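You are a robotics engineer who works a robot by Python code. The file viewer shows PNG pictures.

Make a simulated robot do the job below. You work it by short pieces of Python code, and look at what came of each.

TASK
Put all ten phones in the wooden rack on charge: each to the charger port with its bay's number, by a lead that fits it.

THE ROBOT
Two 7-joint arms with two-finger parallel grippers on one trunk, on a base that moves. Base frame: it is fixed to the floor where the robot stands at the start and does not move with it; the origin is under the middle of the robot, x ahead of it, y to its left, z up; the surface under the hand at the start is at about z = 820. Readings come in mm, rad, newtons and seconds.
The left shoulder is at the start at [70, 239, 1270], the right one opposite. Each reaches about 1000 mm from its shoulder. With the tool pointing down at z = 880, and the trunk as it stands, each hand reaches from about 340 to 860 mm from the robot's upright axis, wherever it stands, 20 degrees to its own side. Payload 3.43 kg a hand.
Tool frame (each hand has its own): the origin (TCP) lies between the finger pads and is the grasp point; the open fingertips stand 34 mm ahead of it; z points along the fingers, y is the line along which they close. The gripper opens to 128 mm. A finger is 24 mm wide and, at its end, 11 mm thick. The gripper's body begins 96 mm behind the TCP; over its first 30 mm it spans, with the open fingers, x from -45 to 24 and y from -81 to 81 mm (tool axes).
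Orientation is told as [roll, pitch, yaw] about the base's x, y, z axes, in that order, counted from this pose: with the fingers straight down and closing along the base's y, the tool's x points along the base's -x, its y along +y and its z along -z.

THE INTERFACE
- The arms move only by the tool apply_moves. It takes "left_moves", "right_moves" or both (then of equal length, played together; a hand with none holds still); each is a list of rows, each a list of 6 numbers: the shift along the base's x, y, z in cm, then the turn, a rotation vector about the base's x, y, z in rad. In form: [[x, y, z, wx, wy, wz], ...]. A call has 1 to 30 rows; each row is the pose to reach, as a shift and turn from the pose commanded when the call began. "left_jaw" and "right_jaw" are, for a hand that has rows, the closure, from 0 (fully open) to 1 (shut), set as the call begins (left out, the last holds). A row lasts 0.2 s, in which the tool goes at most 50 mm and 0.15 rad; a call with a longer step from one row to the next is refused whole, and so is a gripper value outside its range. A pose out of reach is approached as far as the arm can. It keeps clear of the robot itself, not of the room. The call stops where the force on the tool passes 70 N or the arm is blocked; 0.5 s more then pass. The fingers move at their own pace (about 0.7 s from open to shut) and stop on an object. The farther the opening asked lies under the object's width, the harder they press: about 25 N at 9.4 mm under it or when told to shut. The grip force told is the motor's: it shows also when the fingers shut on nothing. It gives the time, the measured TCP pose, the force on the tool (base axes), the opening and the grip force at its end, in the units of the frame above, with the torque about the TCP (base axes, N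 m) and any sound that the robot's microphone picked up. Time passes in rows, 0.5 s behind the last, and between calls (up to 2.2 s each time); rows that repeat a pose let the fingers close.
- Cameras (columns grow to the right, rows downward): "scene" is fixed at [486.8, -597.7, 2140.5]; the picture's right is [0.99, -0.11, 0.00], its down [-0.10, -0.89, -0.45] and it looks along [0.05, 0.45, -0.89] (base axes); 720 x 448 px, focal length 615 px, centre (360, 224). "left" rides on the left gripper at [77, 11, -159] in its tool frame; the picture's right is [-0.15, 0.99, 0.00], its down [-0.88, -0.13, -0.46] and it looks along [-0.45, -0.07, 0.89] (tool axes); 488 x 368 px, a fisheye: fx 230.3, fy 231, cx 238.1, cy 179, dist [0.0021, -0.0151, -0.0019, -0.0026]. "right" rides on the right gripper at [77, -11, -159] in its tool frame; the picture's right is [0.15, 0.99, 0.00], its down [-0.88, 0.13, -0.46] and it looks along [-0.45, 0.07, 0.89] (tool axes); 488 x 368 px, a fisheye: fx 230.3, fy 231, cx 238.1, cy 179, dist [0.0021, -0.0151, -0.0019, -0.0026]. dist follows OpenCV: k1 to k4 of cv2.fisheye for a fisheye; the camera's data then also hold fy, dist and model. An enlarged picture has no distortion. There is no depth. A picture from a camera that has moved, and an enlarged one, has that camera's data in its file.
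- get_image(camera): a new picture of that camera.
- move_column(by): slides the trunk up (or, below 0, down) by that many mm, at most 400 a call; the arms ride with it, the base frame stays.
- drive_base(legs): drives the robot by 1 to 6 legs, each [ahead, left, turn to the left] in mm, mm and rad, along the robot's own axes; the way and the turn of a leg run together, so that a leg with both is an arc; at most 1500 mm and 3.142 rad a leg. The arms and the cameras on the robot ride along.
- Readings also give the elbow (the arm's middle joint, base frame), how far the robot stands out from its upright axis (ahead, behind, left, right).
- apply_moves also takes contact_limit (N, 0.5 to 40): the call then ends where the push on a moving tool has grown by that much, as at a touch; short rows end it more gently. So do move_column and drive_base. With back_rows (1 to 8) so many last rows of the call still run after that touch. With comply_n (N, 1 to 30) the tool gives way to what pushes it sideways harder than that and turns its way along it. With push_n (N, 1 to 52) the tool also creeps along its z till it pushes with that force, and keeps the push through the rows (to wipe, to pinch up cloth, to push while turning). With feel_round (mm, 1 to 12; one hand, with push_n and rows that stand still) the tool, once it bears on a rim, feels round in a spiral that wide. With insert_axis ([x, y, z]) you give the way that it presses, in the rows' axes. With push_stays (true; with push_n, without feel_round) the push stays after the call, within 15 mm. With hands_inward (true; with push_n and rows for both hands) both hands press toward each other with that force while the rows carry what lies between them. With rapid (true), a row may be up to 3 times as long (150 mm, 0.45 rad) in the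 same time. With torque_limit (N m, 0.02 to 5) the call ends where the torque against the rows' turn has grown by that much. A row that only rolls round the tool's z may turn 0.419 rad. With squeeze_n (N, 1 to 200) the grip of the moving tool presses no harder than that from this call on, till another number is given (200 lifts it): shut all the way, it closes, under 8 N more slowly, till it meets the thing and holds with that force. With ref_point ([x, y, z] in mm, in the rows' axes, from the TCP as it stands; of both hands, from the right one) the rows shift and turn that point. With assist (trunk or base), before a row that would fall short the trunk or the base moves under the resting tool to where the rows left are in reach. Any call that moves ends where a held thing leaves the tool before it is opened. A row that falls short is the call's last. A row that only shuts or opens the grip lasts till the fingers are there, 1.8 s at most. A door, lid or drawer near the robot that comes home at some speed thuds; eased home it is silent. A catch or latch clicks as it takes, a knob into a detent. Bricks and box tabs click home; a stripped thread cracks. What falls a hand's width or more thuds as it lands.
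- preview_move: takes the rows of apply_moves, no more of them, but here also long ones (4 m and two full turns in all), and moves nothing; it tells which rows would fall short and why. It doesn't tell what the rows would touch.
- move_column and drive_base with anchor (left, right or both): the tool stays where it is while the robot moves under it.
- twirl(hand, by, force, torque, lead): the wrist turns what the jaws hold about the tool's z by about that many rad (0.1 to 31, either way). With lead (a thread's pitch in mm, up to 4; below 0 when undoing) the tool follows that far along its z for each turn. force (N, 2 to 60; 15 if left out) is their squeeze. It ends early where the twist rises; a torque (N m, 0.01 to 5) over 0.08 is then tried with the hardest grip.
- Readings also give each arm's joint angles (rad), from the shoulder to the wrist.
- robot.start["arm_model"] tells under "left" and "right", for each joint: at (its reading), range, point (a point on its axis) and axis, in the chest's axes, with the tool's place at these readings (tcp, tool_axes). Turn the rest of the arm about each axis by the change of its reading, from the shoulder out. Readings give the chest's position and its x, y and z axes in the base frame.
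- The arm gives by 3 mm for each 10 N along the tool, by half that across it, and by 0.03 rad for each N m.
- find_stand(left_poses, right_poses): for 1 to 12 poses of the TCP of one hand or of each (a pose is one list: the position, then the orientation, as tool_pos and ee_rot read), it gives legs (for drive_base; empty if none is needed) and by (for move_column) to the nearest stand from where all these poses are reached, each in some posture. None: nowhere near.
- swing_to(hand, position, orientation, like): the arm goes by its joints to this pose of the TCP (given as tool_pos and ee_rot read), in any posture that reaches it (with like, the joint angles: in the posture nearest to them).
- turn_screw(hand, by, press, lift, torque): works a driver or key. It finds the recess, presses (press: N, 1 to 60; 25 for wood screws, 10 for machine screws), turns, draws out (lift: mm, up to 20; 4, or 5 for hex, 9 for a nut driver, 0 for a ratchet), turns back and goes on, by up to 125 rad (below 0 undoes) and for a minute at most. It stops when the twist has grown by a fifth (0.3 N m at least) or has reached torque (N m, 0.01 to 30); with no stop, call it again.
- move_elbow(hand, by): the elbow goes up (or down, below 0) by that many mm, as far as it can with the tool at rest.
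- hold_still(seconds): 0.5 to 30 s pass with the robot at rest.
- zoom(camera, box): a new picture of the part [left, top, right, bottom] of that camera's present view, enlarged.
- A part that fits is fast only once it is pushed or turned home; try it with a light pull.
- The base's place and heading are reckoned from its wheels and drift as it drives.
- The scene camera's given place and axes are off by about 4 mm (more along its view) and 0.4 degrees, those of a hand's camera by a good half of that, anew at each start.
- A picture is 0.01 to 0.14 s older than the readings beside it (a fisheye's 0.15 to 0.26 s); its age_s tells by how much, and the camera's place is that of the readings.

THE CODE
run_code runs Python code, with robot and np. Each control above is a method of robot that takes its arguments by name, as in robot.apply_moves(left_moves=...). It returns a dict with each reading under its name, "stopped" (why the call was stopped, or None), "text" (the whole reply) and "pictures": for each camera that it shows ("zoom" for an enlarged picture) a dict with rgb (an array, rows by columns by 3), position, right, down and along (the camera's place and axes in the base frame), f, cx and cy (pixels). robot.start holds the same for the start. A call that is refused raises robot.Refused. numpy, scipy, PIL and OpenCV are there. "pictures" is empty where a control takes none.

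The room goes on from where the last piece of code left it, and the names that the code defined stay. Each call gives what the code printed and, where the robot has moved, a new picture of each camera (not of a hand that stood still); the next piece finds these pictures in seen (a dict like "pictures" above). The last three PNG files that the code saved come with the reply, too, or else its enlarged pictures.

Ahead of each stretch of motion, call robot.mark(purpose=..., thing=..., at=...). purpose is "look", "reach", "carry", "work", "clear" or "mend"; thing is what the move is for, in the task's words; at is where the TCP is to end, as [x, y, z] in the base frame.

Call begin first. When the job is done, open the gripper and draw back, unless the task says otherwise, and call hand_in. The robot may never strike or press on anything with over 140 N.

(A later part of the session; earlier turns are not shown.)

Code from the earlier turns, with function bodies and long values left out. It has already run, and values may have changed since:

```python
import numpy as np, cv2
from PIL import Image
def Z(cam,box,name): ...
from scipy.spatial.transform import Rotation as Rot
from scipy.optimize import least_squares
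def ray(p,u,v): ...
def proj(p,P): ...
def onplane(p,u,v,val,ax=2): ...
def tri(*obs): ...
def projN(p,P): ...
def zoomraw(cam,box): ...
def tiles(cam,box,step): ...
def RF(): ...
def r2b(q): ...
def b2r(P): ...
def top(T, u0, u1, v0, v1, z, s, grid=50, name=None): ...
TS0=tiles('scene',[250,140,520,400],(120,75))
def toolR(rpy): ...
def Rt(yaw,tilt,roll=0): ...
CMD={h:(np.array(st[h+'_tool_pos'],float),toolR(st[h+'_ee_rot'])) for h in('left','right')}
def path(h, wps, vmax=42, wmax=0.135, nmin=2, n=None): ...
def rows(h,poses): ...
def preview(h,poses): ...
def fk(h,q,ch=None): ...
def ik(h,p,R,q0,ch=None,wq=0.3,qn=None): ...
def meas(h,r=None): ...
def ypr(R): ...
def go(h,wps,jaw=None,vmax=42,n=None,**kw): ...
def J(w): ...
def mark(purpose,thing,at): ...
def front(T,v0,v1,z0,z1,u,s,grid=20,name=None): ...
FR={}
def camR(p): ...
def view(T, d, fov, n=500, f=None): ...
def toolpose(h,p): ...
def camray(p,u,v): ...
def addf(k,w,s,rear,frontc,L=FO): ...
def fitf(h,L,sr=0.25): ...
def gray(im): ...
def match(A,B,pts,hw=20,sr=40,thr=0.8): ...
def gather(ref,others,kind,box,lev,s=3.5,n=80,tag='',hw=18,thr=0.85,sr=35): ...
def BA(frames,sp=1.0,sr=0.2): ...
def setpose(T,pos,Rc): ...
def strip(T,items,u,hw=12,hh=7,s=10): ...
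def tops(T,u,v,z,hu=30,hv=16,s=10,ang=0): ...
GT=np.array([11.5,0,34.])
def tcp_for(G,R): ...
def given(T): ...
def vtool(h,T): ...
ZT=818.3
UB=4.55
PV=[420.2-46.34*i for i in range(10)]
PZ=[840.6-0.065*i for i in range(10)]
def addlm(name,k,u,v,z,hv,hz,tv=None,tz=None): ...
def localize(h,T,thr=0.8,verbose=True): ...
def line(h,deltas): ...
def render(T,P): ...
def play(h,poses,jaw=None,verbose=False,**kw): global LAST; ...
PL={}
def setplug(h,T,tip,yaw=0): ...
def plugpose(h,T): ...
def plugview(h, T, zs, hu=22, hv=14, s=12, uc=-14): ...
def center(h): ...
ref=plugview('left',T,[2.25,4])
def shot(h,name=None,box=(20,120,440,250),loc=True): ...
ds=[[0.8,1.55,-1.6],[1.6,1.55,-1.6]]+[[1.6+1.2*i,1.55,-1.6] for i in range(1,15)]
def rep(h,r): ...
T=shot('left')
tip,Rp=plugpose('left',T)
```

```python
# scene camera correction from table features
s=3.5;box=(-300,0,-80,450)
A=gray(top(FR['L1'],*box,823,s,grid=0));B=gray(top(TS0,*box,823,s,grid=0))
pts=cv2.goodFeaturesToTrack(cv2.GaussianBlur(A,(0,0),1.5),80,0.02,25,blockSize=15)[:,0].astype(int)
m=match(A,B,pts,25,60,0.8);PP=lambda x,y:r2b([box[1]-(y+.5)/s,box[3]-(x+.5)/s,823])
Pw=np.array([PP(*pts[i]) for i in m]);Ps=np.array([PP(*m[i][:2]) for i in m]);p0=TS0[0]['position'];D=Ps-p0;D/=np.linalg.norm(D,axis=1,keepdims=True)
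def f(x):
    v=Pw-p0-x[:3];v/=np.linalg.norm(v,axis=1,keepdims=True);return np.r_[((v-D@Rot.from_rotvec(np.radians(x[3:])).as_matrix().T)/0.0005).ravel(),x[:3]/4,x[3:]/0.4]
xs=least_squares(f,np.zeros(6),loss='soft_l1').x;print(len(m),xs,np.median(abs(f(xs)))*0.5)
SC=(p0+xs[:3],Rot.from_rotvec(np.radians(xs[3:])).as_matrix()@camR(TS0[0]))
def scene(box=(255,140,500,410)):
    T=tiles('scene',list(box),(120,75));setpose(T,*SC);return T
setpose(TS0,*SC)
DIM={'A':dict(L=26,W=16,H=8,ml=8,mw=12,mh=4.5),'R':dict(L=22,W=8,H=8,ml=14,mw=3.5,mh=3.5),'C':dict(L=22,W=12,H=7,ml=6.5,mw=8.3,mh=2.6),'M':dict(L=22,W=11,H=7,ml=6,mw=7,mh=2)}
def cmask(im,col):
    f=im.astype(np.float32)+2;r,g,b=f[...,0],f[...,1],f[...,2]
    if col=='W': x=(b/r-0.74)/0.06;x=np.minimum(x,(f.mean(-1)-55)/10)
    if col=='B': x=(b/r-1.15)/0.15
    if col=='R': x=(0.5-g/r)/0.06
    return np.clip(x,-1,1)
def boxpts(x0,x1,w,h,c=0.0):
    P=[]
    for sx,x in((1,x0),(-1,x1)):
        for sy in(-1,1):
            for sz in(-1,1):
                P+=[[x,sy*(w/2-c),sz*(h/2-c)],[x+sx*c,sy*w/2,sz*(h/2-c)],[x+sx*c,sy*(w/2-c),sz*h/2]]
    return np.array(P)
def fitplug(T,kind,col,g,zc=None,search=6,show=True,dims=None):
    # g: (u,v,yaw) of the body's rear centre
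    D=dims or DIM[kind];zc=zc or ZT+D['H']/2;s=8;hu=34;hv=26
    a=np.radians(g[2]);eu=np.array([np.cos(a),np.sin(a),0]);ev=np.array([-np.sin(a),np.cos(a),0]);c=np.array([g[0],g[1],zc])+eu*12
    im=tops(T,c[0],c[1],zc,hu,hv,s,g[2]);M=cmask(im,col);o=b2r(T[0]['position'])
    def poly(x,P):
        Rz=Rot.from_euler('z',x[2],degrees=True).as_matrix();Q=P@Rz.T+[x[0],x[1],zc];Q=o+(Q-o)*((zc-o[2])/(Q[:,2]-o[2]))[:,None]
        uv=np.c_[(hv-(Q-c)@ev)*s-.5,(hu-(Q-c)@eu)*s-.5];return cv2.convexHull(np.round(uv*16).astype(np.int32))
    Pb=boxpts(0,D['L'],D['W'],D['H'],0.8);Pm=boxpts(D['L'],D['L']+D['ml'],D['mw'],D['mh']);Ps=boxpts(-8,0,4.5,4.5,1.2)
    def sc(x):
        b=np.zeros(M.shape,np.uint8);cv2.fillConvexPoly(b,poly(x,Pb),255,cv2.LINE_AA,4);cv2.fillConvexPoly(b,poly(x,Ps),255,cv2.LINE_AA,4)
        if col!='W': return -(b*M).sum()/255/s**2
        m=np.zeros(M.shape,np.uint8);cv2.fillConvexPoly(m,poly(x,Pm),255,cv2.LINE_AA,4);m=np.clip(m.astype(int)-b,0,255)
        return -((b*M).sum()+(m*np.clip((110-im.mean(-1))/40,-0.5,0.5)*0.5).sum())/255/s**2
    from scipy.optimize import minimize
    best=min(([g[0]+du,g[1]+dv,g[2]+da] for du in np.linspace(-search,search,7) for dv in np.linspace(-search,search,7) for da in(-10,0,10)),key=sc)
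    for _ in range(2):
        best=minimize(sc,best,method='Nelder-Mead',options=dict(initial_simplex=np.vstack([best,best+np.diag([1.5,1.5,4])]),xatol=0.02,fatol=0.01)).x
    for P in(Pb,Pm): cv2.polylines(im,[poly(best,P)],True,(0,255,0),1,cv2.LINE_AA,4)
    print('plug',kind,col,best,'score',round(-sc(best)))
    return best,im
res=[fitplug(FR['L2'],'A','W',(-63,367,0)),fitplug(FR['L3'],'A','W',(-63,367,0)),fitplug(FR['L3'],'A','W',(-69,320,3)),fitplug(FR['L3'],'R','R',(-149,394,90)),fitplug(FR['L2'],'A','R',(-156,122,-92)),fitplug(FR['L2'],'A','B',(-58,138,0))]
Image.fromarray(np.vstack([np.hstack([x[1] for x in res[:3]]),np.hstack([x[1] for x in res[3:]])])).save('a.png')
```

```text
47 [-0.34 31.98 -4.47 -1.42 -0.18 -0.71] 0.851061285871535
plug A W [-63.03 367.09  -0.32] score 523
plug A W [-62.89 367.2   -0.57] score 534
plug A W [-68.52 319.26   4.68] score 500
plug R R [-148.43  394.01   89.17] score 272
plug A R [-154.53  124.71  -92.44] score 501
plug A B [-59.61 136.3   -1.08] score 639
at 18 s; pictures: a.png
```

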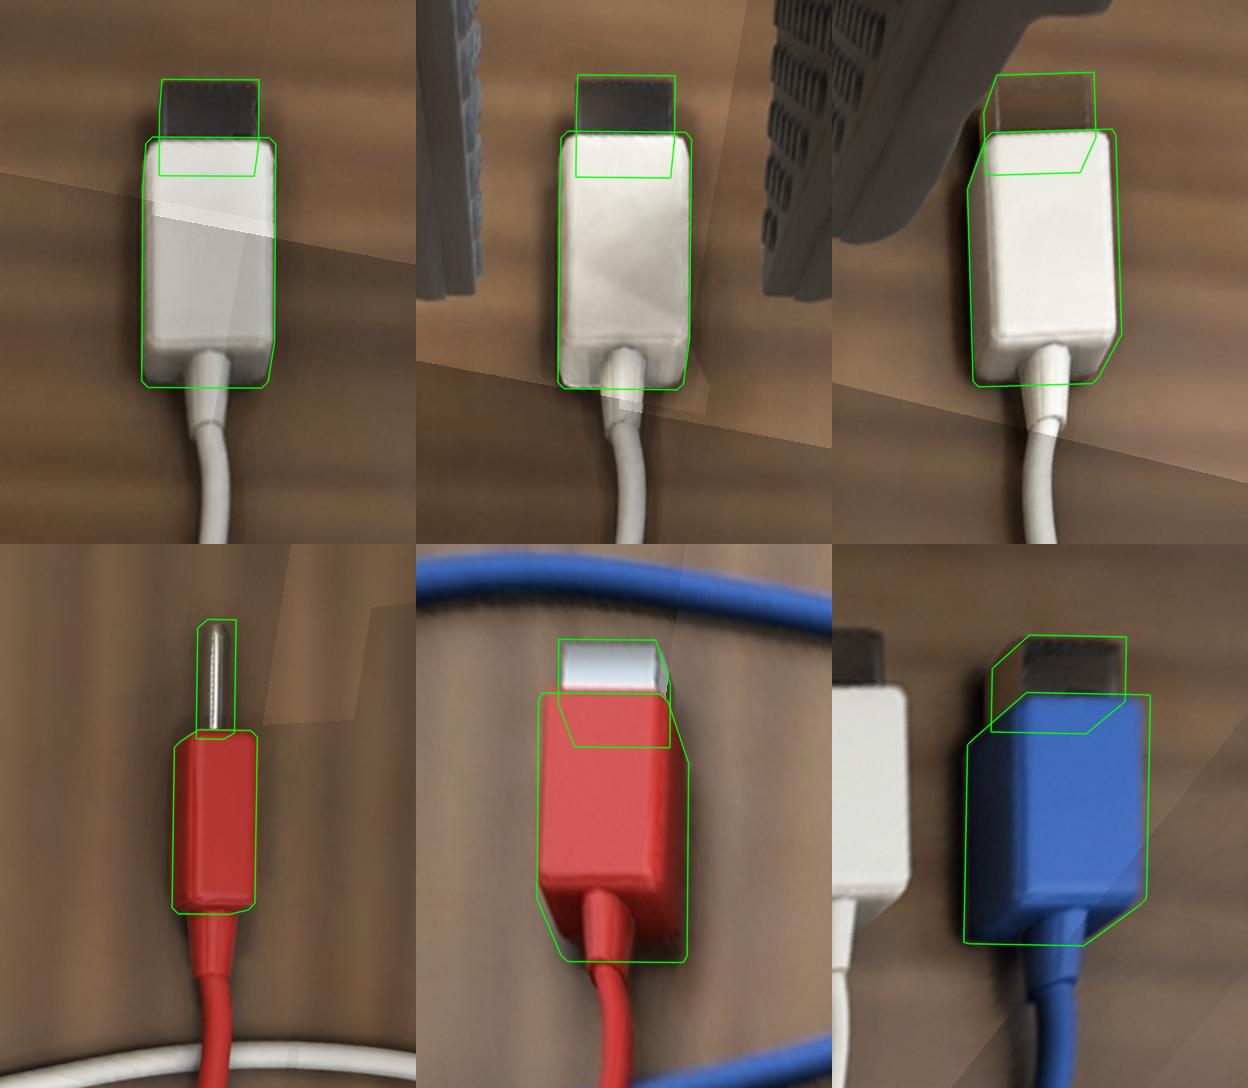

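```python
def f2(x):
    e=f(x);a=e[:-6];return np.r_[np.sign(a)*np.sqrt(np.log1p(a**2/4)),e[-6:]*2]
xs=least_squares(f2,np.zeros(6)).x;print(xs,np.median(abs(f(xs)))*0.5)
SC=(p0+xs[:3],Rot.from_rotvec(np.radians(xs[3:])).as_matrix()@given(TS0)[1]);setpose(TS0,*SC)
VC={'left':RF()@np.array([-3.0,1.6,0.2]),'right':np.zeros(3)}   # vision TCP minus commanded TCP, at yaw 0
VCT={'left':Rt(0,25).T@VC['left'],'right':np.zeros(3)}
def cmd_for(h,G,R): return tcp_for(G,R)-R@VCT[h]
def leave(h,d=24):
    p,R=CMD[h];return (p-R[:,2]*d*0.5+[0,0,d*0.5],R)
def release_and(h,wps,what,nxt,jaw=30,vmax=42,up=24):
    l=leave(h,up)
    mark('clear',what,l[0]);play(h,[CMD[h]],jaw=J(jaw))
    mark('reach',nxt,wps[-1][0]);return go(h,[l]+wps,vmax=vmax)
def above(h,g,tilt,back=0.,hgt=20):
    R=Rt(g[2],tilt);a=np.radians(g[2]);e=np.array([np.cos(a),np.sin(a),0])
    return cmd_for(h,np.array([g[0],g[1],ZT+2+hgt])-e*(back+hgt*0.3),R),R
g=(-68.5,319.3,4.7)
w=above('left',g,25)
r=release_and('left',[(w[0]+RF()@[5,25,22],Rt(3,25)),w],'plug in port 1','big plug of the second white lead',vmax=28)
T=shot('left');g,im=fitplug(T,'A','W',g);Image.fromarray(im).save('a.png')
front(T,PV[0]-25,PV[0]+25,810,860,UB,10,grid=5,name='b.png');
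```

```text
[ 1.25 -1.38 -0.07 -0.37 -0.22 -0.24] 0.5240291522745633
left t=18.7 tcp [-22.86 418.75 872.9 ] ypr [-0.13 25.5   0.29] err [ 2.28 -0.5  -1.  ] F [-0.2  -1.19  0.1 ] Fmean [ 0.7  -0.3   0.16] w 29.6 gf 0.0
left t=20.6 tcp [-74.88 317.33 876.4 ] ypr [ 4.8  25.21  0.06] err [0.41 0.2  0.63] F [-0.32  0.43  0.5 ]  w 29.6 gf 0.1
loc 16 dx [-1.25  2.52  0.39] drot [-0.07 -0.02 -0.27] med mrad 0.33 ['d1', 'd3', 'p3', 'd5', 'p5', 'd6', 'd7', 'p7', 'd8', 'p8', 'd9', 'p9', 'd10', 'p10', 'l8', 'l10']
vision tcp [-77.88 319.85 876.03] ypr [ 4.39 24.79 -0.29] G [-74.06 319.98 840.34] | vis-cmd [-2.58  2.72  0.26]
plug A W [-67.3  319.76   4.28] score 515
at 21 s; pictures: scene, left, a.png, b.png
```

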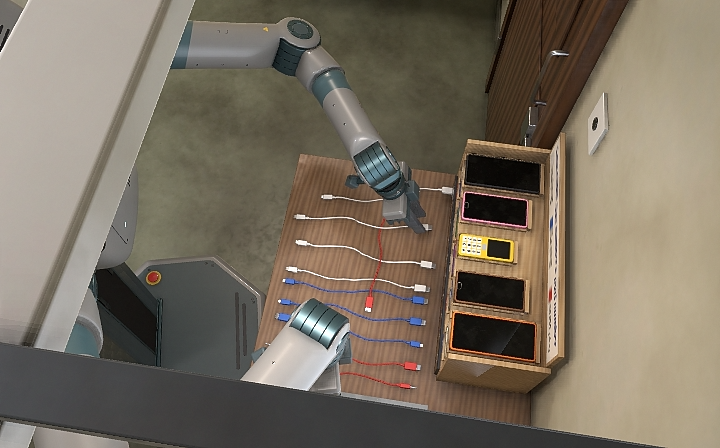

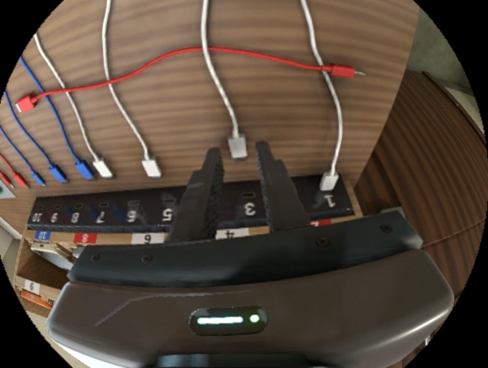

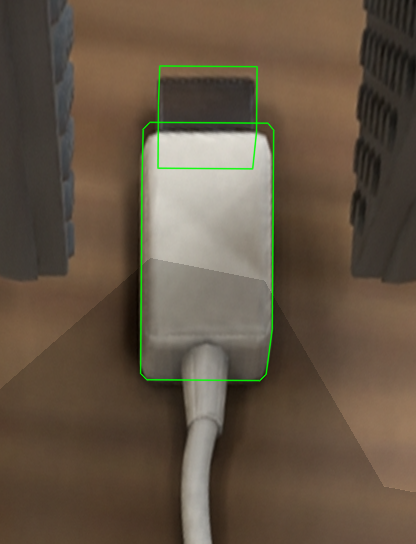

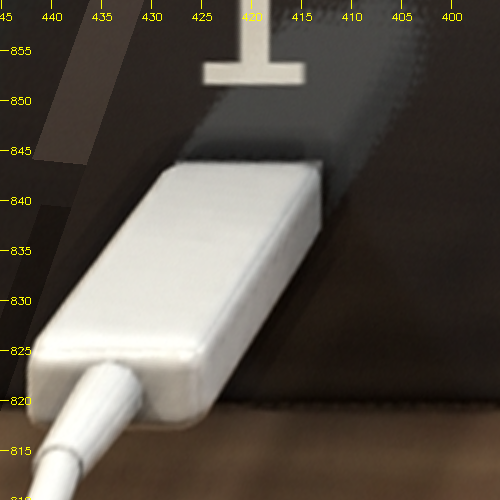

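```python
def cmask(im,col):
    f=im.astype(np.float32)+2;r,g,b=f[...,0],f[...,1],f[...,2]
    if col=='W': x=(b/r-0.74)/0.06;x=np.minimum(x,(f.mean(-1)-82)/10)
    if col=='B': x=(b/r-1.15)/0.15
    if col=='R': x=(0.5-g/r)/0.06
    return np.clip(x,-1,1)
GZ={'left':ZT+2.1,'right':ZT+2.1}
def descend(h,T,g,along=0.,dz=0.):
    p,Rv=vtool(h,T);pc,Rc=CMD[h]
    dy=((g[2]-ypr(Rv)[0]+180)%360)-180
    Rz=Rot.from_euler('z',dy,degrees=True).as_matrix()
    a=np.radians(g[2]);e=np.array([np.cos(a),np.sin(a),0])
    G=np.array([g[0],g[1],GZ[h]+dz])+e*along
    tgt=r2b(G)-(Rz@Rv)@GT;d=tgt-p
    print('descend',d@RF(),'dyaw %.1f'%dy)
    ps=[]
    for fz,fx in((0.2,0.35),(0.45,0.7),(0.68,0.92),(0.85,1),(0.94,1),(1,1)):
        ps.append((pc+d*[fx,fx,fz],Rot.from_euler('z',dy*fx,degrees=True).as_matrix()@Rc))
    return play(h,ps,contact_limit=4)
def close(h,kind,g):
    r=play(h,[CMD[h]]*2,jaw=1);T=shot(h);D=DIM[kind]
    p,R=vtool(h,T);yaw=ypr(R)[0];a=np.radians(yaw);e=np.array([np.cos(a),np.sin(a),0]);n=np.array([-e[1],e[0],0])
    G=b2r(p+R@GT);rear=np.array([g[0],g[1],ZT+D['H']/2]);rear=rear-n*((rear-G)@n)
    setplug(h,T,rear+e*(D['L']+D['ml']),yaw)
    return T,plugview(h,T,[D['mh']/2,D['H']/2])
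g,im=fitplug(T,'A','W',g)
descend('left',T,g)
T,ref=close('left','A',g);Image.fromarray(ref).save('a.png')
```

```text
plug A W [-68.42 319.75   4.16] score 464
descend [  5.63  -0.21 -19.94] dyaw -0.2
left t=22.1 tcp [-69.9  315.35 855.  ] ypr [ 4.8  25.21  0.  ] err [-0.24 -1.57 -0.83] F [-0.39  0.31  2.1 ]  w 29.6 gf 0.0
left t=22.9 tcp [-69.95 315.55 855.  ] ypr [ 4.46 25.15 -0.  ] err [-0.29 -1.38 -0.83] F [-0.79 -0.52  2.8 ] Fmean [ 0.12 -0.45  2.6 ] w 14.8 gf 24.6
loc 15 dx [-0.52 -0.28 -0.81] drot [ 0.15  0.06 -0.11] med mrad 0.25 ['d1', 'd2', 'p2', 'd5', 'p5', 'd6', 'd7', 'p7', 'd8', 'p8', 'd9', 'p9', 'd10', 'p10', 'l10']
vision tcp [-72.89 318.1  855.88] ypr [ 4.11 24.91 -0.21] G [-69.   318.26 820.2 ] | vis-cmd [-3.23  1.18  0.05]
tip in tool [-20.84   0.05  46.7 ]
at 23 s; pictures: scene, left, a.png
```

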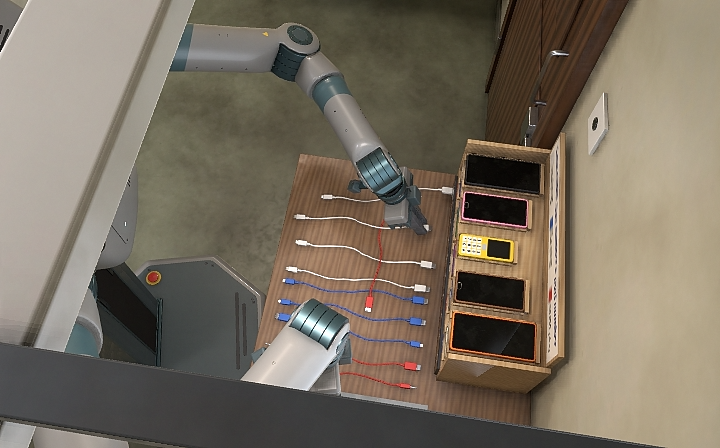

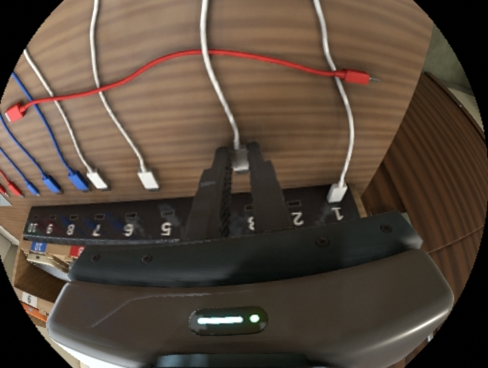

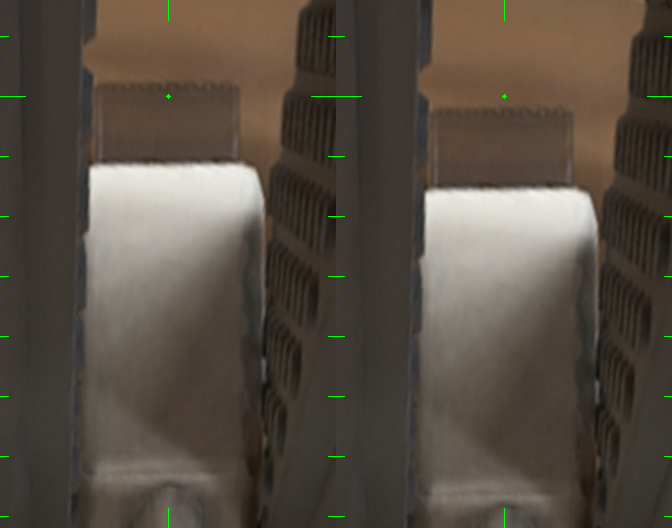

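```python
from scipy.ndimage import gaussian_filter1d
def edges(T,o,A,kind,cols=None,win=2.5):
    # o: tip (base frame), A: plug axes; returns x (plug frame, plane z=0) of shoulder and rear-bottom outlines, and the camera in the plug frame
    D=DIM[kind];cam=A.T@(T[0]['position']-o);xs=np.arange(-D['ml']-D['L']-12,12,0.05)
    def prof(y0,y1):
        X,Y=np.meshgrid(xs,np.linspace(y0,y1,9));im=render(T,o+np.stack([X,Y,0*X],-1)@A.T).astype(float).mean(0)
        return np.linalg.norm(gaussian_filter1d(im,3,axis=0,order=1),axis=1)
    pr=pred(kind,cam,0,0,np.zeros(2));hw=D['W']/2
    g1=prof(-hw*0.5,hw*0.35)
    g2=prof(-hw+1.6,-hw+(3.8 if kind=='A' else 2.2))+ (prof(hw-3.8,hw-2.2) if kind=='A' else 0)
    out=[]
    for gg,x0 in((g1,pr[0]),(g2,pr[1])):
        k=abs(xs-x0)<win;out.append(xs[k][np.argmax(gg[k])])
    return np.array(out),cam
def pred(kind,cam,du,pitch,piv,r=1.0):
    D=DIM[kind];a=np.radians(pitch);M=np.array([[np.cos(a),-np.sin(a)],[np.sin(a),np.cos(a)]]);out=[]
    for c,sg in((np.array([-D['ml']-r,D['H']/2-r]),1),(np.array([-D['ml']-D['L']+r,-D['H']/2+r]),-1)):
        c=M@(c-piv)+piv+[du,0];t=(c[0]-cam[0])/(cam[2]-c[1]);out.append(c[0]+c[1]*t+sg*r*np.hypot(1,t))
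    return np.array(out)
def solvepitch(T,o,A,kind,piv=None,e=None):
    D=DIM[kind];e0,cam=edges(T,o,A,kind);e=e0 if e is None else np.array(e)
    for pv in([piv] if piv is not None else [np.array([-D['ml']-D['L']+1,-D['H']/2+1]),np.array([-D['ml']-1,-D['H']/2+1])]):
        x=least_squares(lambda x:pred(kind,cam,x[0],x[1],pv)-e,[0,0]).x
        if x[1]>=0: break
    print('edges',e,'level',pred(kind,cam,0,0,pv),'du %.2f pitch %.2f'%tuple(x));return x,pv
def lying(g,kind):
    D=DIM[kind];A=RF()@Rot.from_euler('z',g[2],degrees=True).as_matrix();return r2b([g[0],g[1],ZT+D['H']/2])+A[:,0]*(D['L']+D['ml']),A
for k in('L2','L3','L4','L5'): print(k,end=' ');solvepitch(FR[k],*lying((-63.2,367.25,0),'A'),'A')
for k in('L2','L3','L4','L5'): print(k,end=' ');solvepitch(FR[k],*lying((-68.5,319.3,4.4),'A'),'A')
def heldframe(h,T):
    p,R=vtool(h,T);return p+R@PL[h][0],R@PL[h][1]
solvepitch(T,*heldframe('left',T),'A')
def overlay(h,T,kind,s=14):
    D=DIM[kind];o,A=heldframe(h,T);cam=A.T@(T[0]['position']-o);x1=12;x0=-D['ml']-D['L']-12;hv=13
    V,U=np.meshgrid(hv-(np.arange(2*hv*s)+.5)/s,x1-(np.arange(int((x1-x0)*s))+.5)/s)
    im=render(T,o+np.stack([U,V,0*U],-1)@A.T);im=np.clip(255*(im/255.)**0.75,0,255).astype(np.uint8);raw=im.copy()
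    for P in(boxpts(-D['ml']-D['L'],-D['ml'],D['W'],D['H'],0.58),boxpts(-D['ml'],0,D['mw'],D['mh'],0.2 if kind!='R' else 1.0)):
        Q=cam+(P-cam)*(cam[2]/(cam[2]-P[:,2]))[:,None];uv=np.c_[(hv-Q[:,1])*s-.5,(x1-Q[:,0])*s-.5]
        cv2.polylines(im,[cv2.convexHull(np.round(uv*16).astype(np.int32))],True,(0,255,0),1,cv2.LINE_AA,4)
    for x in range(int(x0),x1):
        if x%5==0: cv2.line(raw,(0,int((x1-x)*s)),(10,int((x1-x)*s)),(255,255,0),1);cv2.putText(raw,str(x),(12,int((x1-x)*s)+4),0,0.35,(255,255,0),1)
    return np.hstack([raw,im])
Image.fromarray(overlay('left',T,'A')).save('a.png')
```

```text
L2 edges [ -5.35 -35.65] level [ -4.99 -36.57] du -0.88 pitch -5.29
L3 edges [ -4.7  -36.35] level [ -4.41 -36.93] du -0.61 pitch -3.21
L4 edges [ -4.4 -36. ] level [ -4.03 -37.18] du -0.85 pitch -4.99
L5 edges [ -4.1  -35.75] level [ -4.04 -37.18] du -0.54 pitch -4.85
L2 edges [ -5.55 -35.4 ] level [ -5.17 -36.4 ] du -0.99 pitch -6.15
L3 edges [ -5.05 -35.65] level [ -4.64 -36.71] du -0.97 pitch -5.67
L4 edges [ -4.9  -35.85] level [ -4.3  -36.93] du -1.16 pitch -5.84
L5 edges [ -4.85 -35.85] level [ -4.31 -36.92] du -1.09 pitch -5.67
edges [ -3.05 -35.3 ] level [ -3.98 -37.23] du 0.57 pitch -3.39
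at 23 s; pictures: a.png
```

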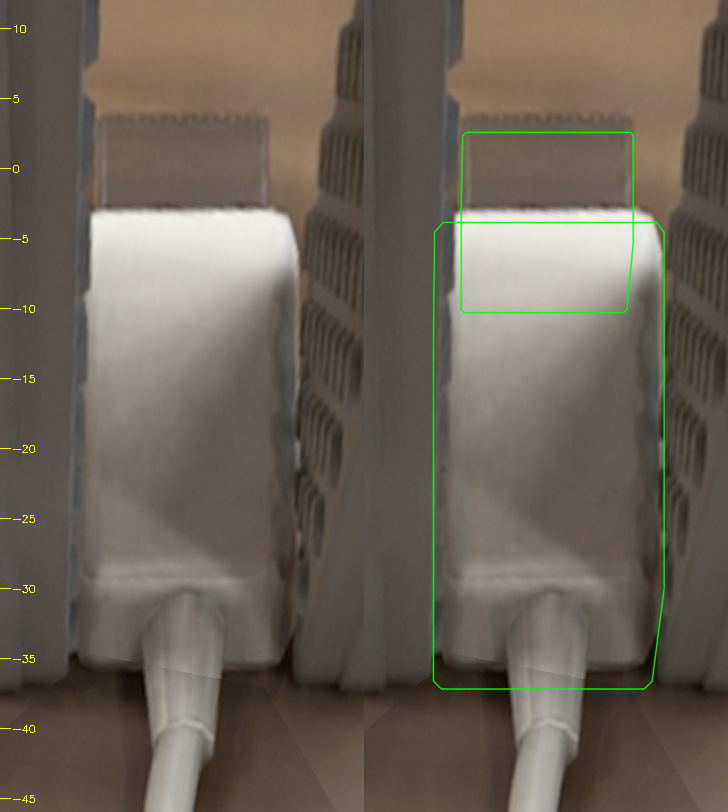

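```python
EO={'A':np.array([-0.2,1.3])}
def adjust(h,du,pitch,pv,dv=0,dz=0):
    t,A=PL[h];M=Rot.from_euler('y',-pitch,degrees=True).as_matrix();c=np.array([pv[0],0,pv[1]])
    PL[h]=(t+A@(M@(-c)+c+[du,dv,dz]),A@M)
def refine(h,T,kind,lifted=False,apply=True):
    o,A=heldframe(h,T);e,cam=edges(T,o,A,kind);D=DIM[kind]
    x,pv=solvepitch(T,o,A,kind,piv=np.array([-D['ml']-D['L']+6,1.]) if lifted else None,e=e-EO.get(kind,0))
    if apply: adjust(h,x[0],x[1],pv)
    return x
def aim(h,T,tip,yaw=0):
    # commanded pose that puts the held plug level with its tip at 'tip'
    pv,Rv=vtool(h,T);pc,Rc=CMD[h]
    Rw=RF()@Rot.from_euler('z',yaw,degrees=True).as_matrix()@PL[h][1].T;dR=Rw@Rv.T
    Rn=dR@Rc;off=Rv.T@(pv-pc)
    return r2b(tip)-Rw@PL[h][0]-Rw@off,Rn
def check(h,kind,tgt):
    T=shot(h);refine(h,T,kind,lifted=True,apply=False);tip,Rp=plugpose(h,T)
    print('tip',tip,'to go',np.array(tgt)-tip,'plug rot',Rot.from_matrix(Rp).as_rotvec(degrees=True))
    fr=front(T,tgt[1]-13,tgt[1]+13,tgt[2]-16,tgt[2]+14,tgt[0],14,grid=5)
    cv2.drawMarker(fr,(13*14,14*14),(0,255,0),cv2.MARKER_CROSS,20,1)
    ov=overlay(h,T,kind);Image.fromarray(np.hstack([ov,np.pad(fr,((0,ov.shape[0]-fr.shape[0]),(0,0),(0,0)))])).save('a.png')
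    return T
def port(n): return np.array([UB,PV[n-1]-0.05,PZ[n-1]-0.2])
refine('left',T,'A')
p1,R1_=aim('left',T,port(4)+[-3.5,0,0]);p,R=CMD['left'];d=(p1-p)@RF()
mark('carry','big plug of the second white lead to port 4',p1)
r=go('left',[(p+RF()@[d[0]*0.2,d[1]*0.25,d[2]*0.9],R),(p1+RF()@[-9,2,0],R1_),(p1,R1_)],vmax=16)
T=check('left','A',port(4))
```

```text
edges [ -2.85 -36.6 ] level [ -3.98 -37.23] du 0.64 pitch 1.21
left t=24.4 tcp [-33.79 279.89 872.3 ] ypr [ 0.45 23.66  0.11] err [ 0.46  0.04 -1.5 ] F [ 0.76 -0.52  0.2 ]  w 14.8 gf 24.8
loc 19 dx [-0.16 -0.7  -1.65] drot [ 0.04 -0.01  0.06] med mrad 0.35 ['d1', 'd2', 'd3', 'd4', 'd6', 'p6', 'd7', 'p7', 'd8', 'p8', 'd9', 'p9', 'd10', 'p10', 'l2', 'l8', 'l10']
vision tcp [-36.82 281.02 872.13] ypr [ 0.23 23.56 -0.12] G [-33.77 280.96 836.37] | vis-cmd [-2.56  1.17 -1.66]
edges [ -4.15 -37.65] level [ -4.14 -37.1 ] du -0.55 pitch 1.64
tip [  1.54 281.12 838.34] to go [3.01 0.01 1.86] plug rot [0.09 0.13 0.26]
at 25 s; pictures: scene, left, a.png
```

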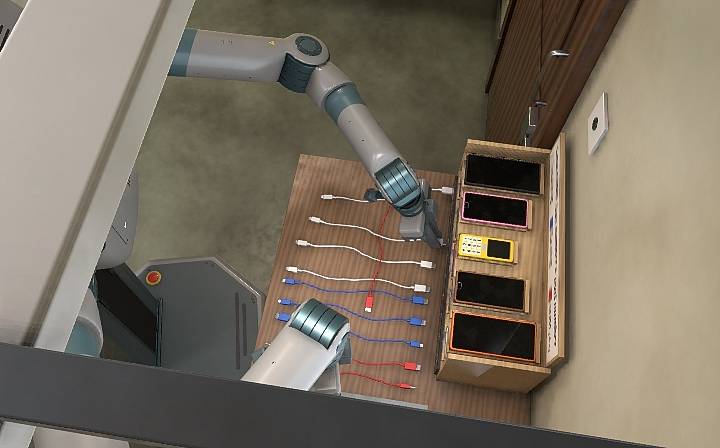

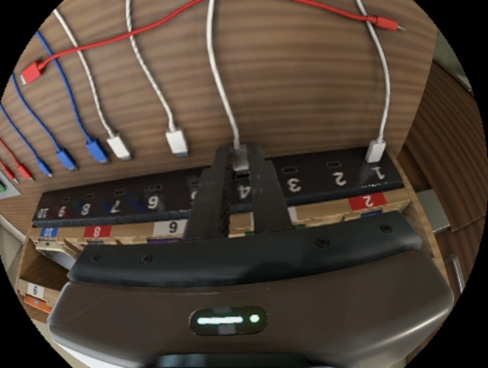

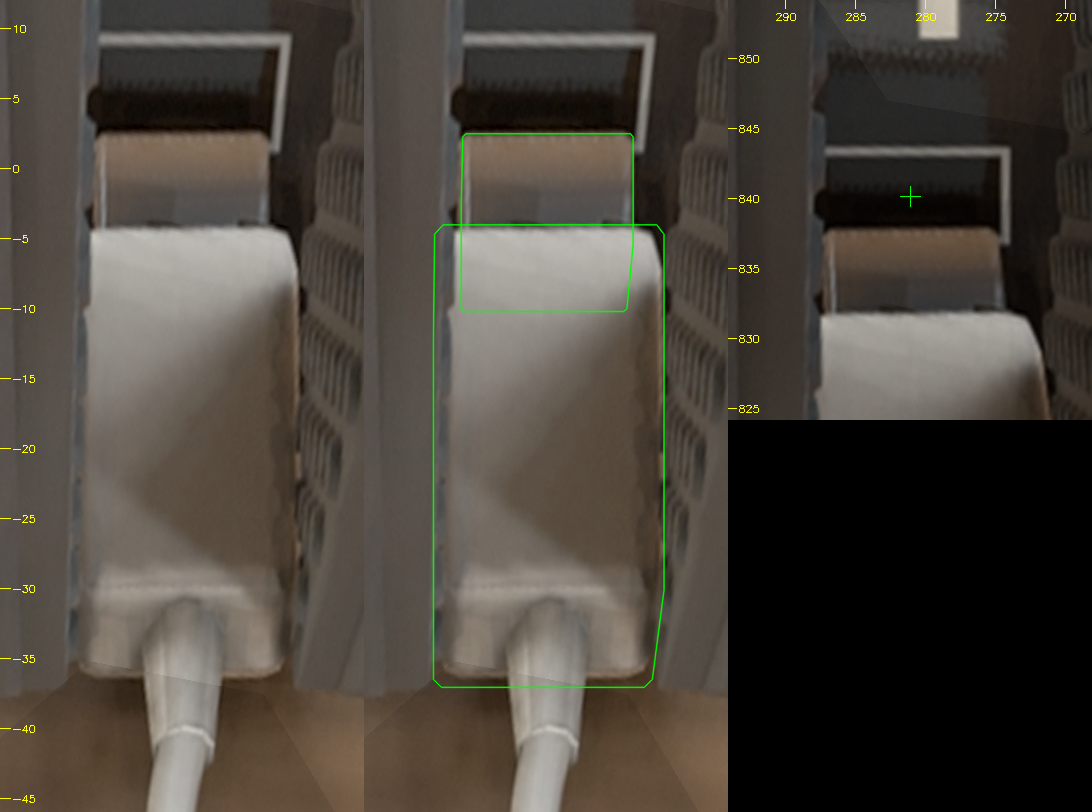

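```python
def push(h,T,tgt,kind,what,lim=14,pull=3.0,extra=6.,corr=(0,0)):
    tip,_=plugpose(h,T);d=np.array(tgt)-tip;dv,dz=d[1]+corr[0],d[2]+corr[1];tot=d[0]+DIM[kind]['ml']+extra
    u0=max(0,min(d[0]-1.8,1.6))
    ds=[[u0*0.4,dv,dz],[u0,dv,dz]]+[[x,dv,dz] for x in np.arange(u0+1.2,tot+0.6,1.2)]
    mark('work',what,CMD[h][0]+RF()@[d[0]+DIM[kind]['ml'],dv,dz])
    m0=meas(h)[0]
    r=play(h,line(h,ds),contact_limit=lim);print('advanced',(meas(h)[0]-m0)@RF(),'needed',d[0]+DIM[kind]['ml'])
    ok='snap' in r['text'] or 'click' in r['text']
    if ok and pull:
        F=(np.array(r[h+'_wrist_force'])@RF())[0];b=(pull-F)/3.1
        mark('work','light pull: '+what,CMD[h][0]+RF()@[-b,0,0])
        r=play(h,line(h,[[-b*0.6,0,0]]+[[-b,0,0]]*3))
    T=shot(h);tip,Rp=plugpose(h,T);print('snap' if ok else 'NO SNAP','tip rel',tip-tgt)
    Image.fromarray(overlay(h,T,kind)).save('a.png')
    return T,ok
T,ok=push('left',T,port(4),'A','big plug of the second white lead into port 4')
TS=scene();top(TS,-390,20,-90,470,822,2,name='b.png');
```

```text
>> heard: snap
left t=27.9 tcp [-21.97 279.43 874.9 ] ypr [ 0.27 23.03  0.23] err [-4.53 -0.42 -0.76] F [-12.84   0.39   0.9 ]  w 14.8 gf 25.2
advanced [11.82 -0.46  2.6 ] needed 11.007166288443544
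left t=28.8 tcp [-22.19 279.48 874.6 ] ypr [ 0.33 23.49  0.06] err [ 0.36 -0.38 -1.06] F [-1.73  0.26 -1.2 ] Fmean [-3.29  0.57 -0.03] w 14.8 gf 25.1
loc 21 dx [-0.38  0.46 -2.12] drot [ 0.01 -0.02 -0.06] med mrad 0.39 ['d1', 'd2', 'd3', 'd4', 'd5', 'p5', 'd6', 'p6', 'd7', 'p7', 'd8', 'p8', 'd9', 'p9', 'd10', 'p10', 'l2', 'l8', 'l10']
vision tcp [-25.5  281.01 874.08] ypr [ 0.15 23.4  -0.1 ] G [-22.56 280.95 838.31] | vis-cmd [-2.95  1.15 -1.58]
snap tip rel [ 8.21 -0.06 -0.03]
at 29 s; pictures: scene, left, a.png, b.png
```

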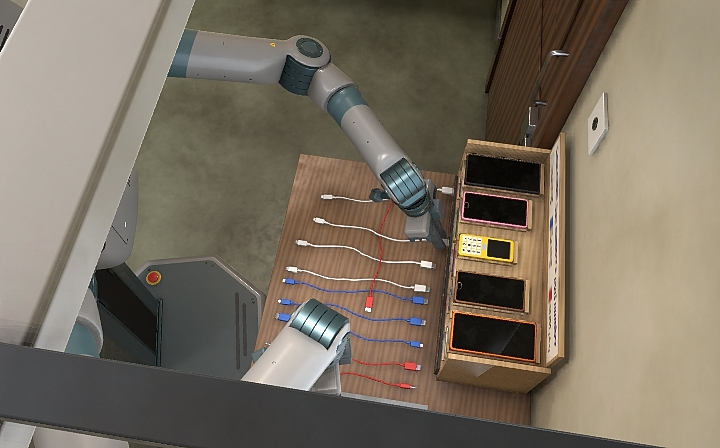

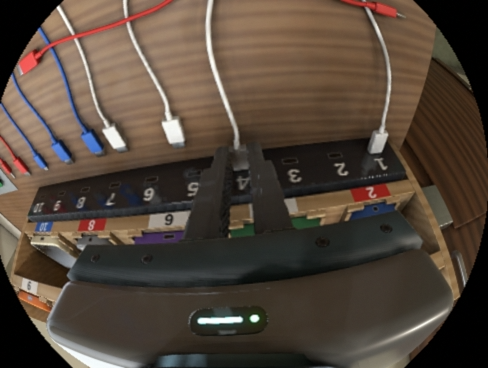

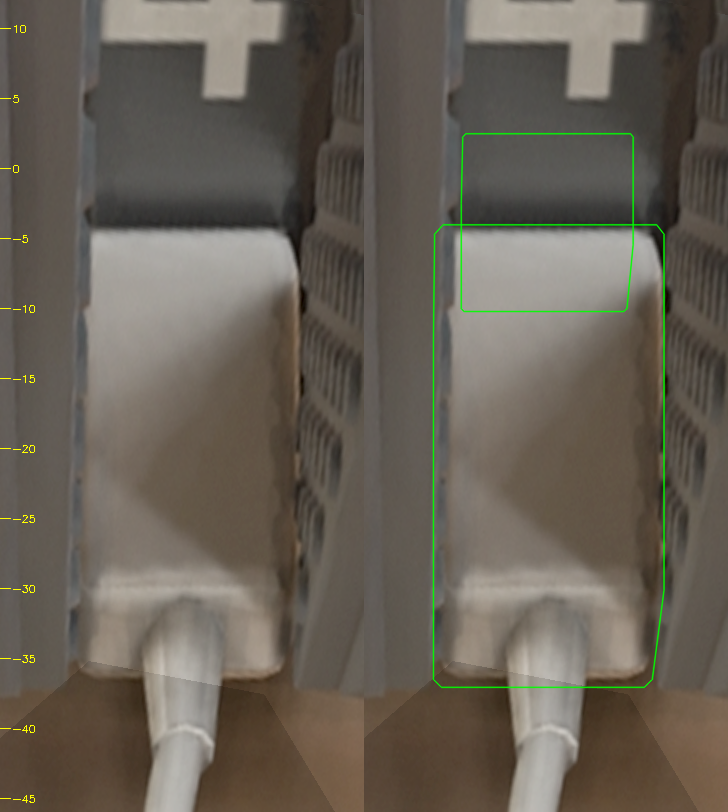

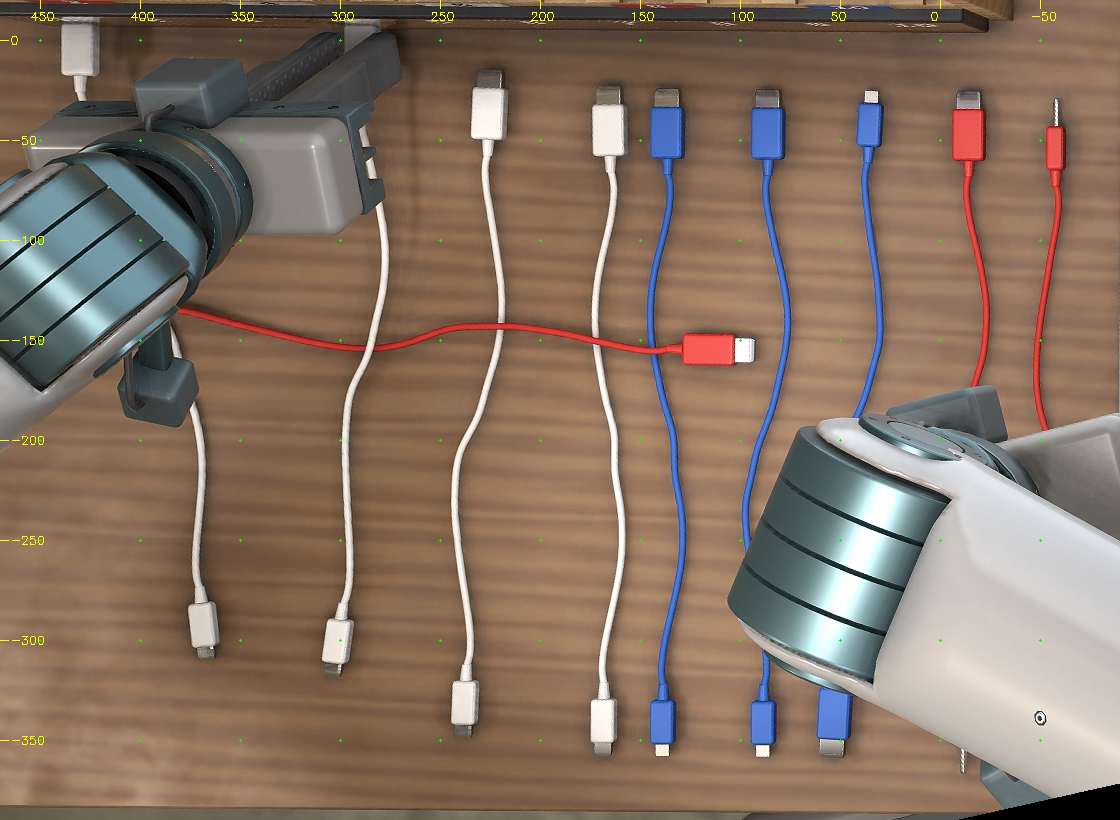

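```python
r=play('left',line('left',[[-1.9,0,0]]*4))
Fm=(np.array(r['left_mean force'])@RF())[0]
def push(h,T,tgt,kind,what,lim=12,pull=3.0,extra=7.,corr=(0,0)):
    tip,_=plugpose(h,T);d=np.array(tgt)-tip;dv,dz=d[1]+corr[0],d[2]+corr[1];tot=d[0]+DIM[kind]['ml']+extra
    u0=max(0,min(d[0]-1.8,1.6))
    ds=[[u0*0.4,dv,dz],[u0,dv,dz]]+[[x,dv,dz] for x in np.arange(u0+1.2,tot+0.6,1.2)];ds+=[ds[-1]]*2
    mark('work',what,CMD[h][0]+RF()@[d[0]+DIM[kind]['ml'],dv,dz])
    m0=meas(h)[0]
    r=play(h,line(h,ds),contact_limit=lim);print('advanced',(meas(h)[0]-m0)@RF(),'needed',d[0]+DIM[kind]['ml'])
    ok='snap' in r['text'] or 'click' in r['text']
    if ok and pull:
        F=(np.array(r[h+'_wrist_force'])@RF())[0];b=(pull-F)/2.9
        mark('work','light pull: '+what,CMD[h][0]+RF()@[-b,0,0])
        r=play(h,line(h,[[-b*0.7,0,0]]+[[-b,0,0]]*3))
    T=shot(h);tip,Rp=plugpose(h,T);print('snap' if ok else 'NO SNAP','tip rel',tip-tgt)
    Image.fromarray(overlay(h,T,kind)).save('a.png')
    return T,ok
if Fm>1.2:
    g=(-154.5,126,-92.4);w=above('left',g,25)
    r=release_and('left',[(tcp_for([-85,235,905],Rt(-40,25)),Rt(-40,25)),w],'plug in port 4','big plug of the crossing red lead')
    T=shot('left',box=(0,0));g,im=fitplug(T,'A','R',g);Image.fromarray(im).save('a.png');solvepitch(T,*lying(g,'A'),'A')
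```

```text
left t=29.7 tcp [-22.41 279.52 874.4 ] ypr [ 0.27 23.95  0.06] err [ 2.05 -0.33 -1.26] F [ 2.74  0.22 -0.6 ] Fmean [ 1.29 -0.25  0.01] w 14.8 gf 24.7
left t=30.5 tcp [-25.35 278.12 873.7 ] ypr [ 0.27 23.95  0.17] err [-0.89 -1.74 -1.96] F [0.06 0.53 1.1 ] Fmean [1.02 0.14 0.21] w 30.0 gf 0.0
left t=33.9 tcp [-155.42  134.15  875.5 ] ypr [-91.97  24.98  -0.29] err [ 0.39  1.14 -0.27] F [-0.17 -1.29  0.  ]  w 30.0 gf 0.1
loc 13 dx [-3.74 -2.08 -1.47] drot [-0.19  0.09  0.14] med mrad 0.31 ['p5', 'd6', 'p6', 'd7', 'p7', 'd8', 'p8', 'd9', 'p9', 'd10', 'p10', 'l8']
vision tcp [-156.27  136.44  876.17] ypr [-92.    24.85  -0.73] G [-156.83  132.6   840.49] | vis-cmd [-0.46  3.43  0.4 ]
plug A R [-154.69  127.58  -91.67] score 482
edges [ -4.45 -35.1 ] level [ -4.44 -36.89] du -0.64 pitch -6.39
at 34 s; pictures: scene, left, a.png
```

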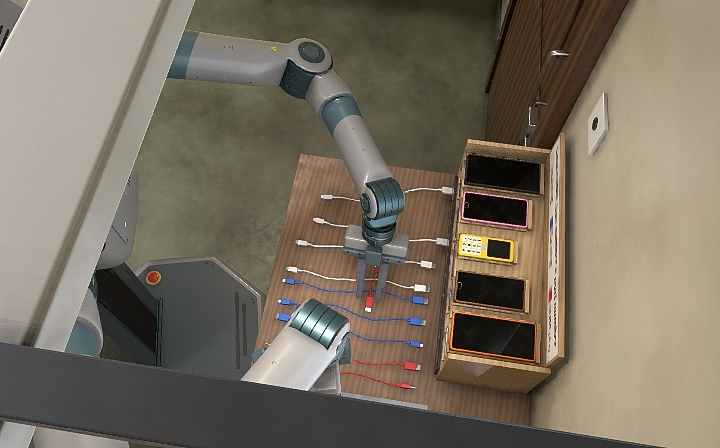

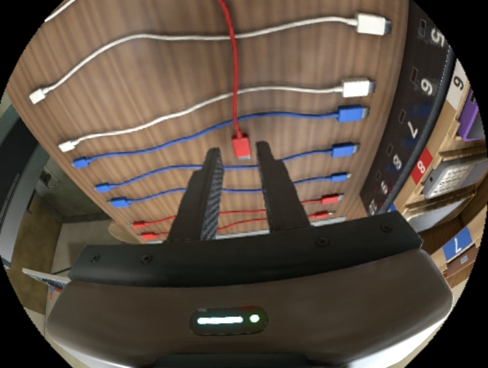

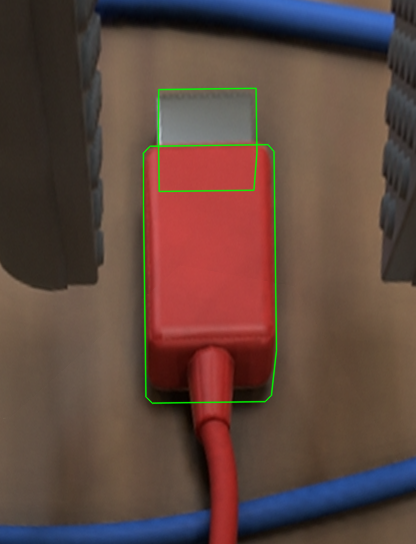

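```python
descend('left',T,g,along=0.5,dz=0.2)
T,ref=close('left','A',g);refine('left',T,'A');Image.fromarray(overlay('left',T,'A')).save('a.png')
```

```text
descend [  2.11  -5.52 -19.89] dyaw 0.3
left t=35.5 tcp [-153.67  127.26  856.7 ] ypr [-91.97  24.98  -0.17] err [ 0.03 -0.23  0.82] F [1.82 0.18 1.6 ]  w 30.0 gf 0.6
left t=36.3 tcp [-153.24  127.59  856.6 ] ypr [-91.97  24.98  -0.06] err [0.46 0.09 0.72] F [ 1.22 -0.29  2.3 ] Fmean [ 0.58 -0.02  2.57] w 14.8 gf 25.2
loc 8 dx [-4.43 -1.45 -1.14] drot [-0.    0.13 -0.05] med mrad 0.29 ['d7', 'p7', 'd8', 'p8', 'd9', 'p9', 'p10', 'l8']
vision tcp [-155.37  129.9   855.84] ypr [-92.11  24.75  -0.6 ] G [-155.87  126.13  820.15] | vis-cmd [-1.67  2.41 -0.04]
tip in tool [-18.92   0.12  45.65]
edges [ -3.25 -36.05] level [ -4.06 -37.16] du 0.67 pitch -1.17
at 36 s; pictures: scene, left, a.png
```

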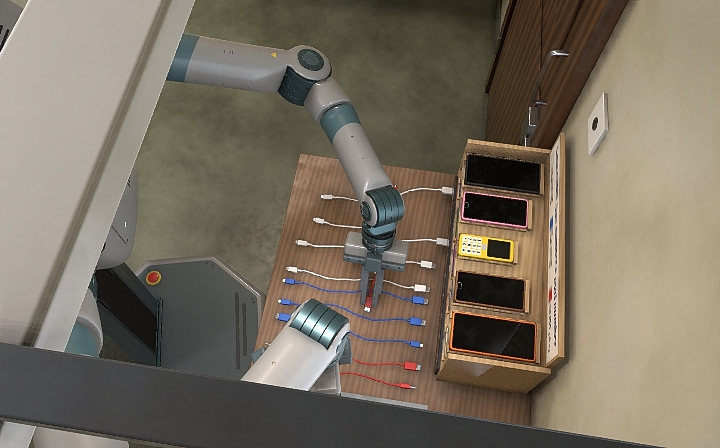

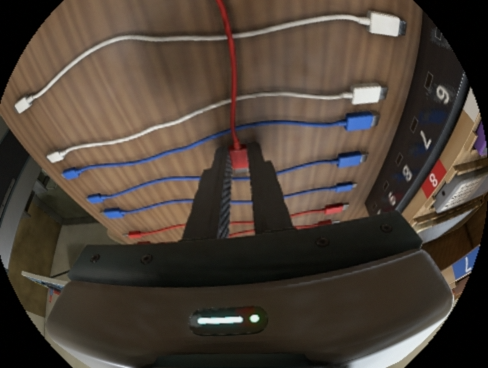

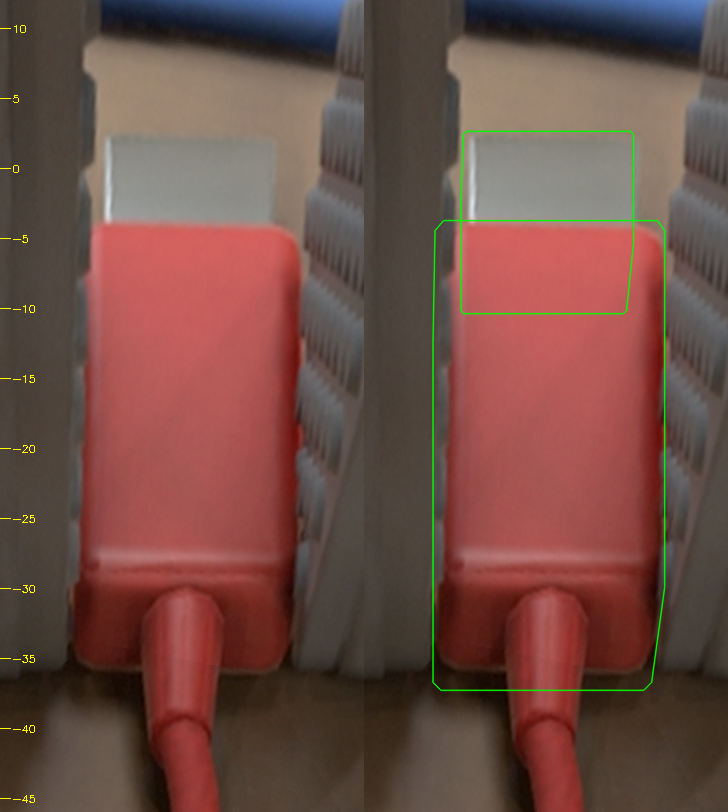

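```python
wps=[(cmd_for('left',[-155,95,870],Rt(-92,25)),Rt(-92,25)),(cmd_for('left',[-160,55,1000],Rt(-88,25)),Rt(-88,25)),(cmd_for('left',[-190,110,1150],Rt(-60,25)),Rt(-60,25))]
ps=path('left',wps,vmax=32);preview('left',ps)
p1,R1_=aim('left',T,port(2)+[-3.5,0,0])
mark('carry','big plug of the crossing red lead to port 2',p1)
r=play('left',ps)
TS=scene();top(TS,-390,20,-90,470,822,2,name='b.png');
```

```text
every row is in reach
left t=39.5 tcp [-190.67  108.86 1184.6 ] ypr [-59.89  25.04  -0.17] err [ 1.19 -1.16 -0.87] F [0.39 0.1  0.5 ]  w 14.8 gf 25.1
at 42 s; pictures: scene, left, b.png
```

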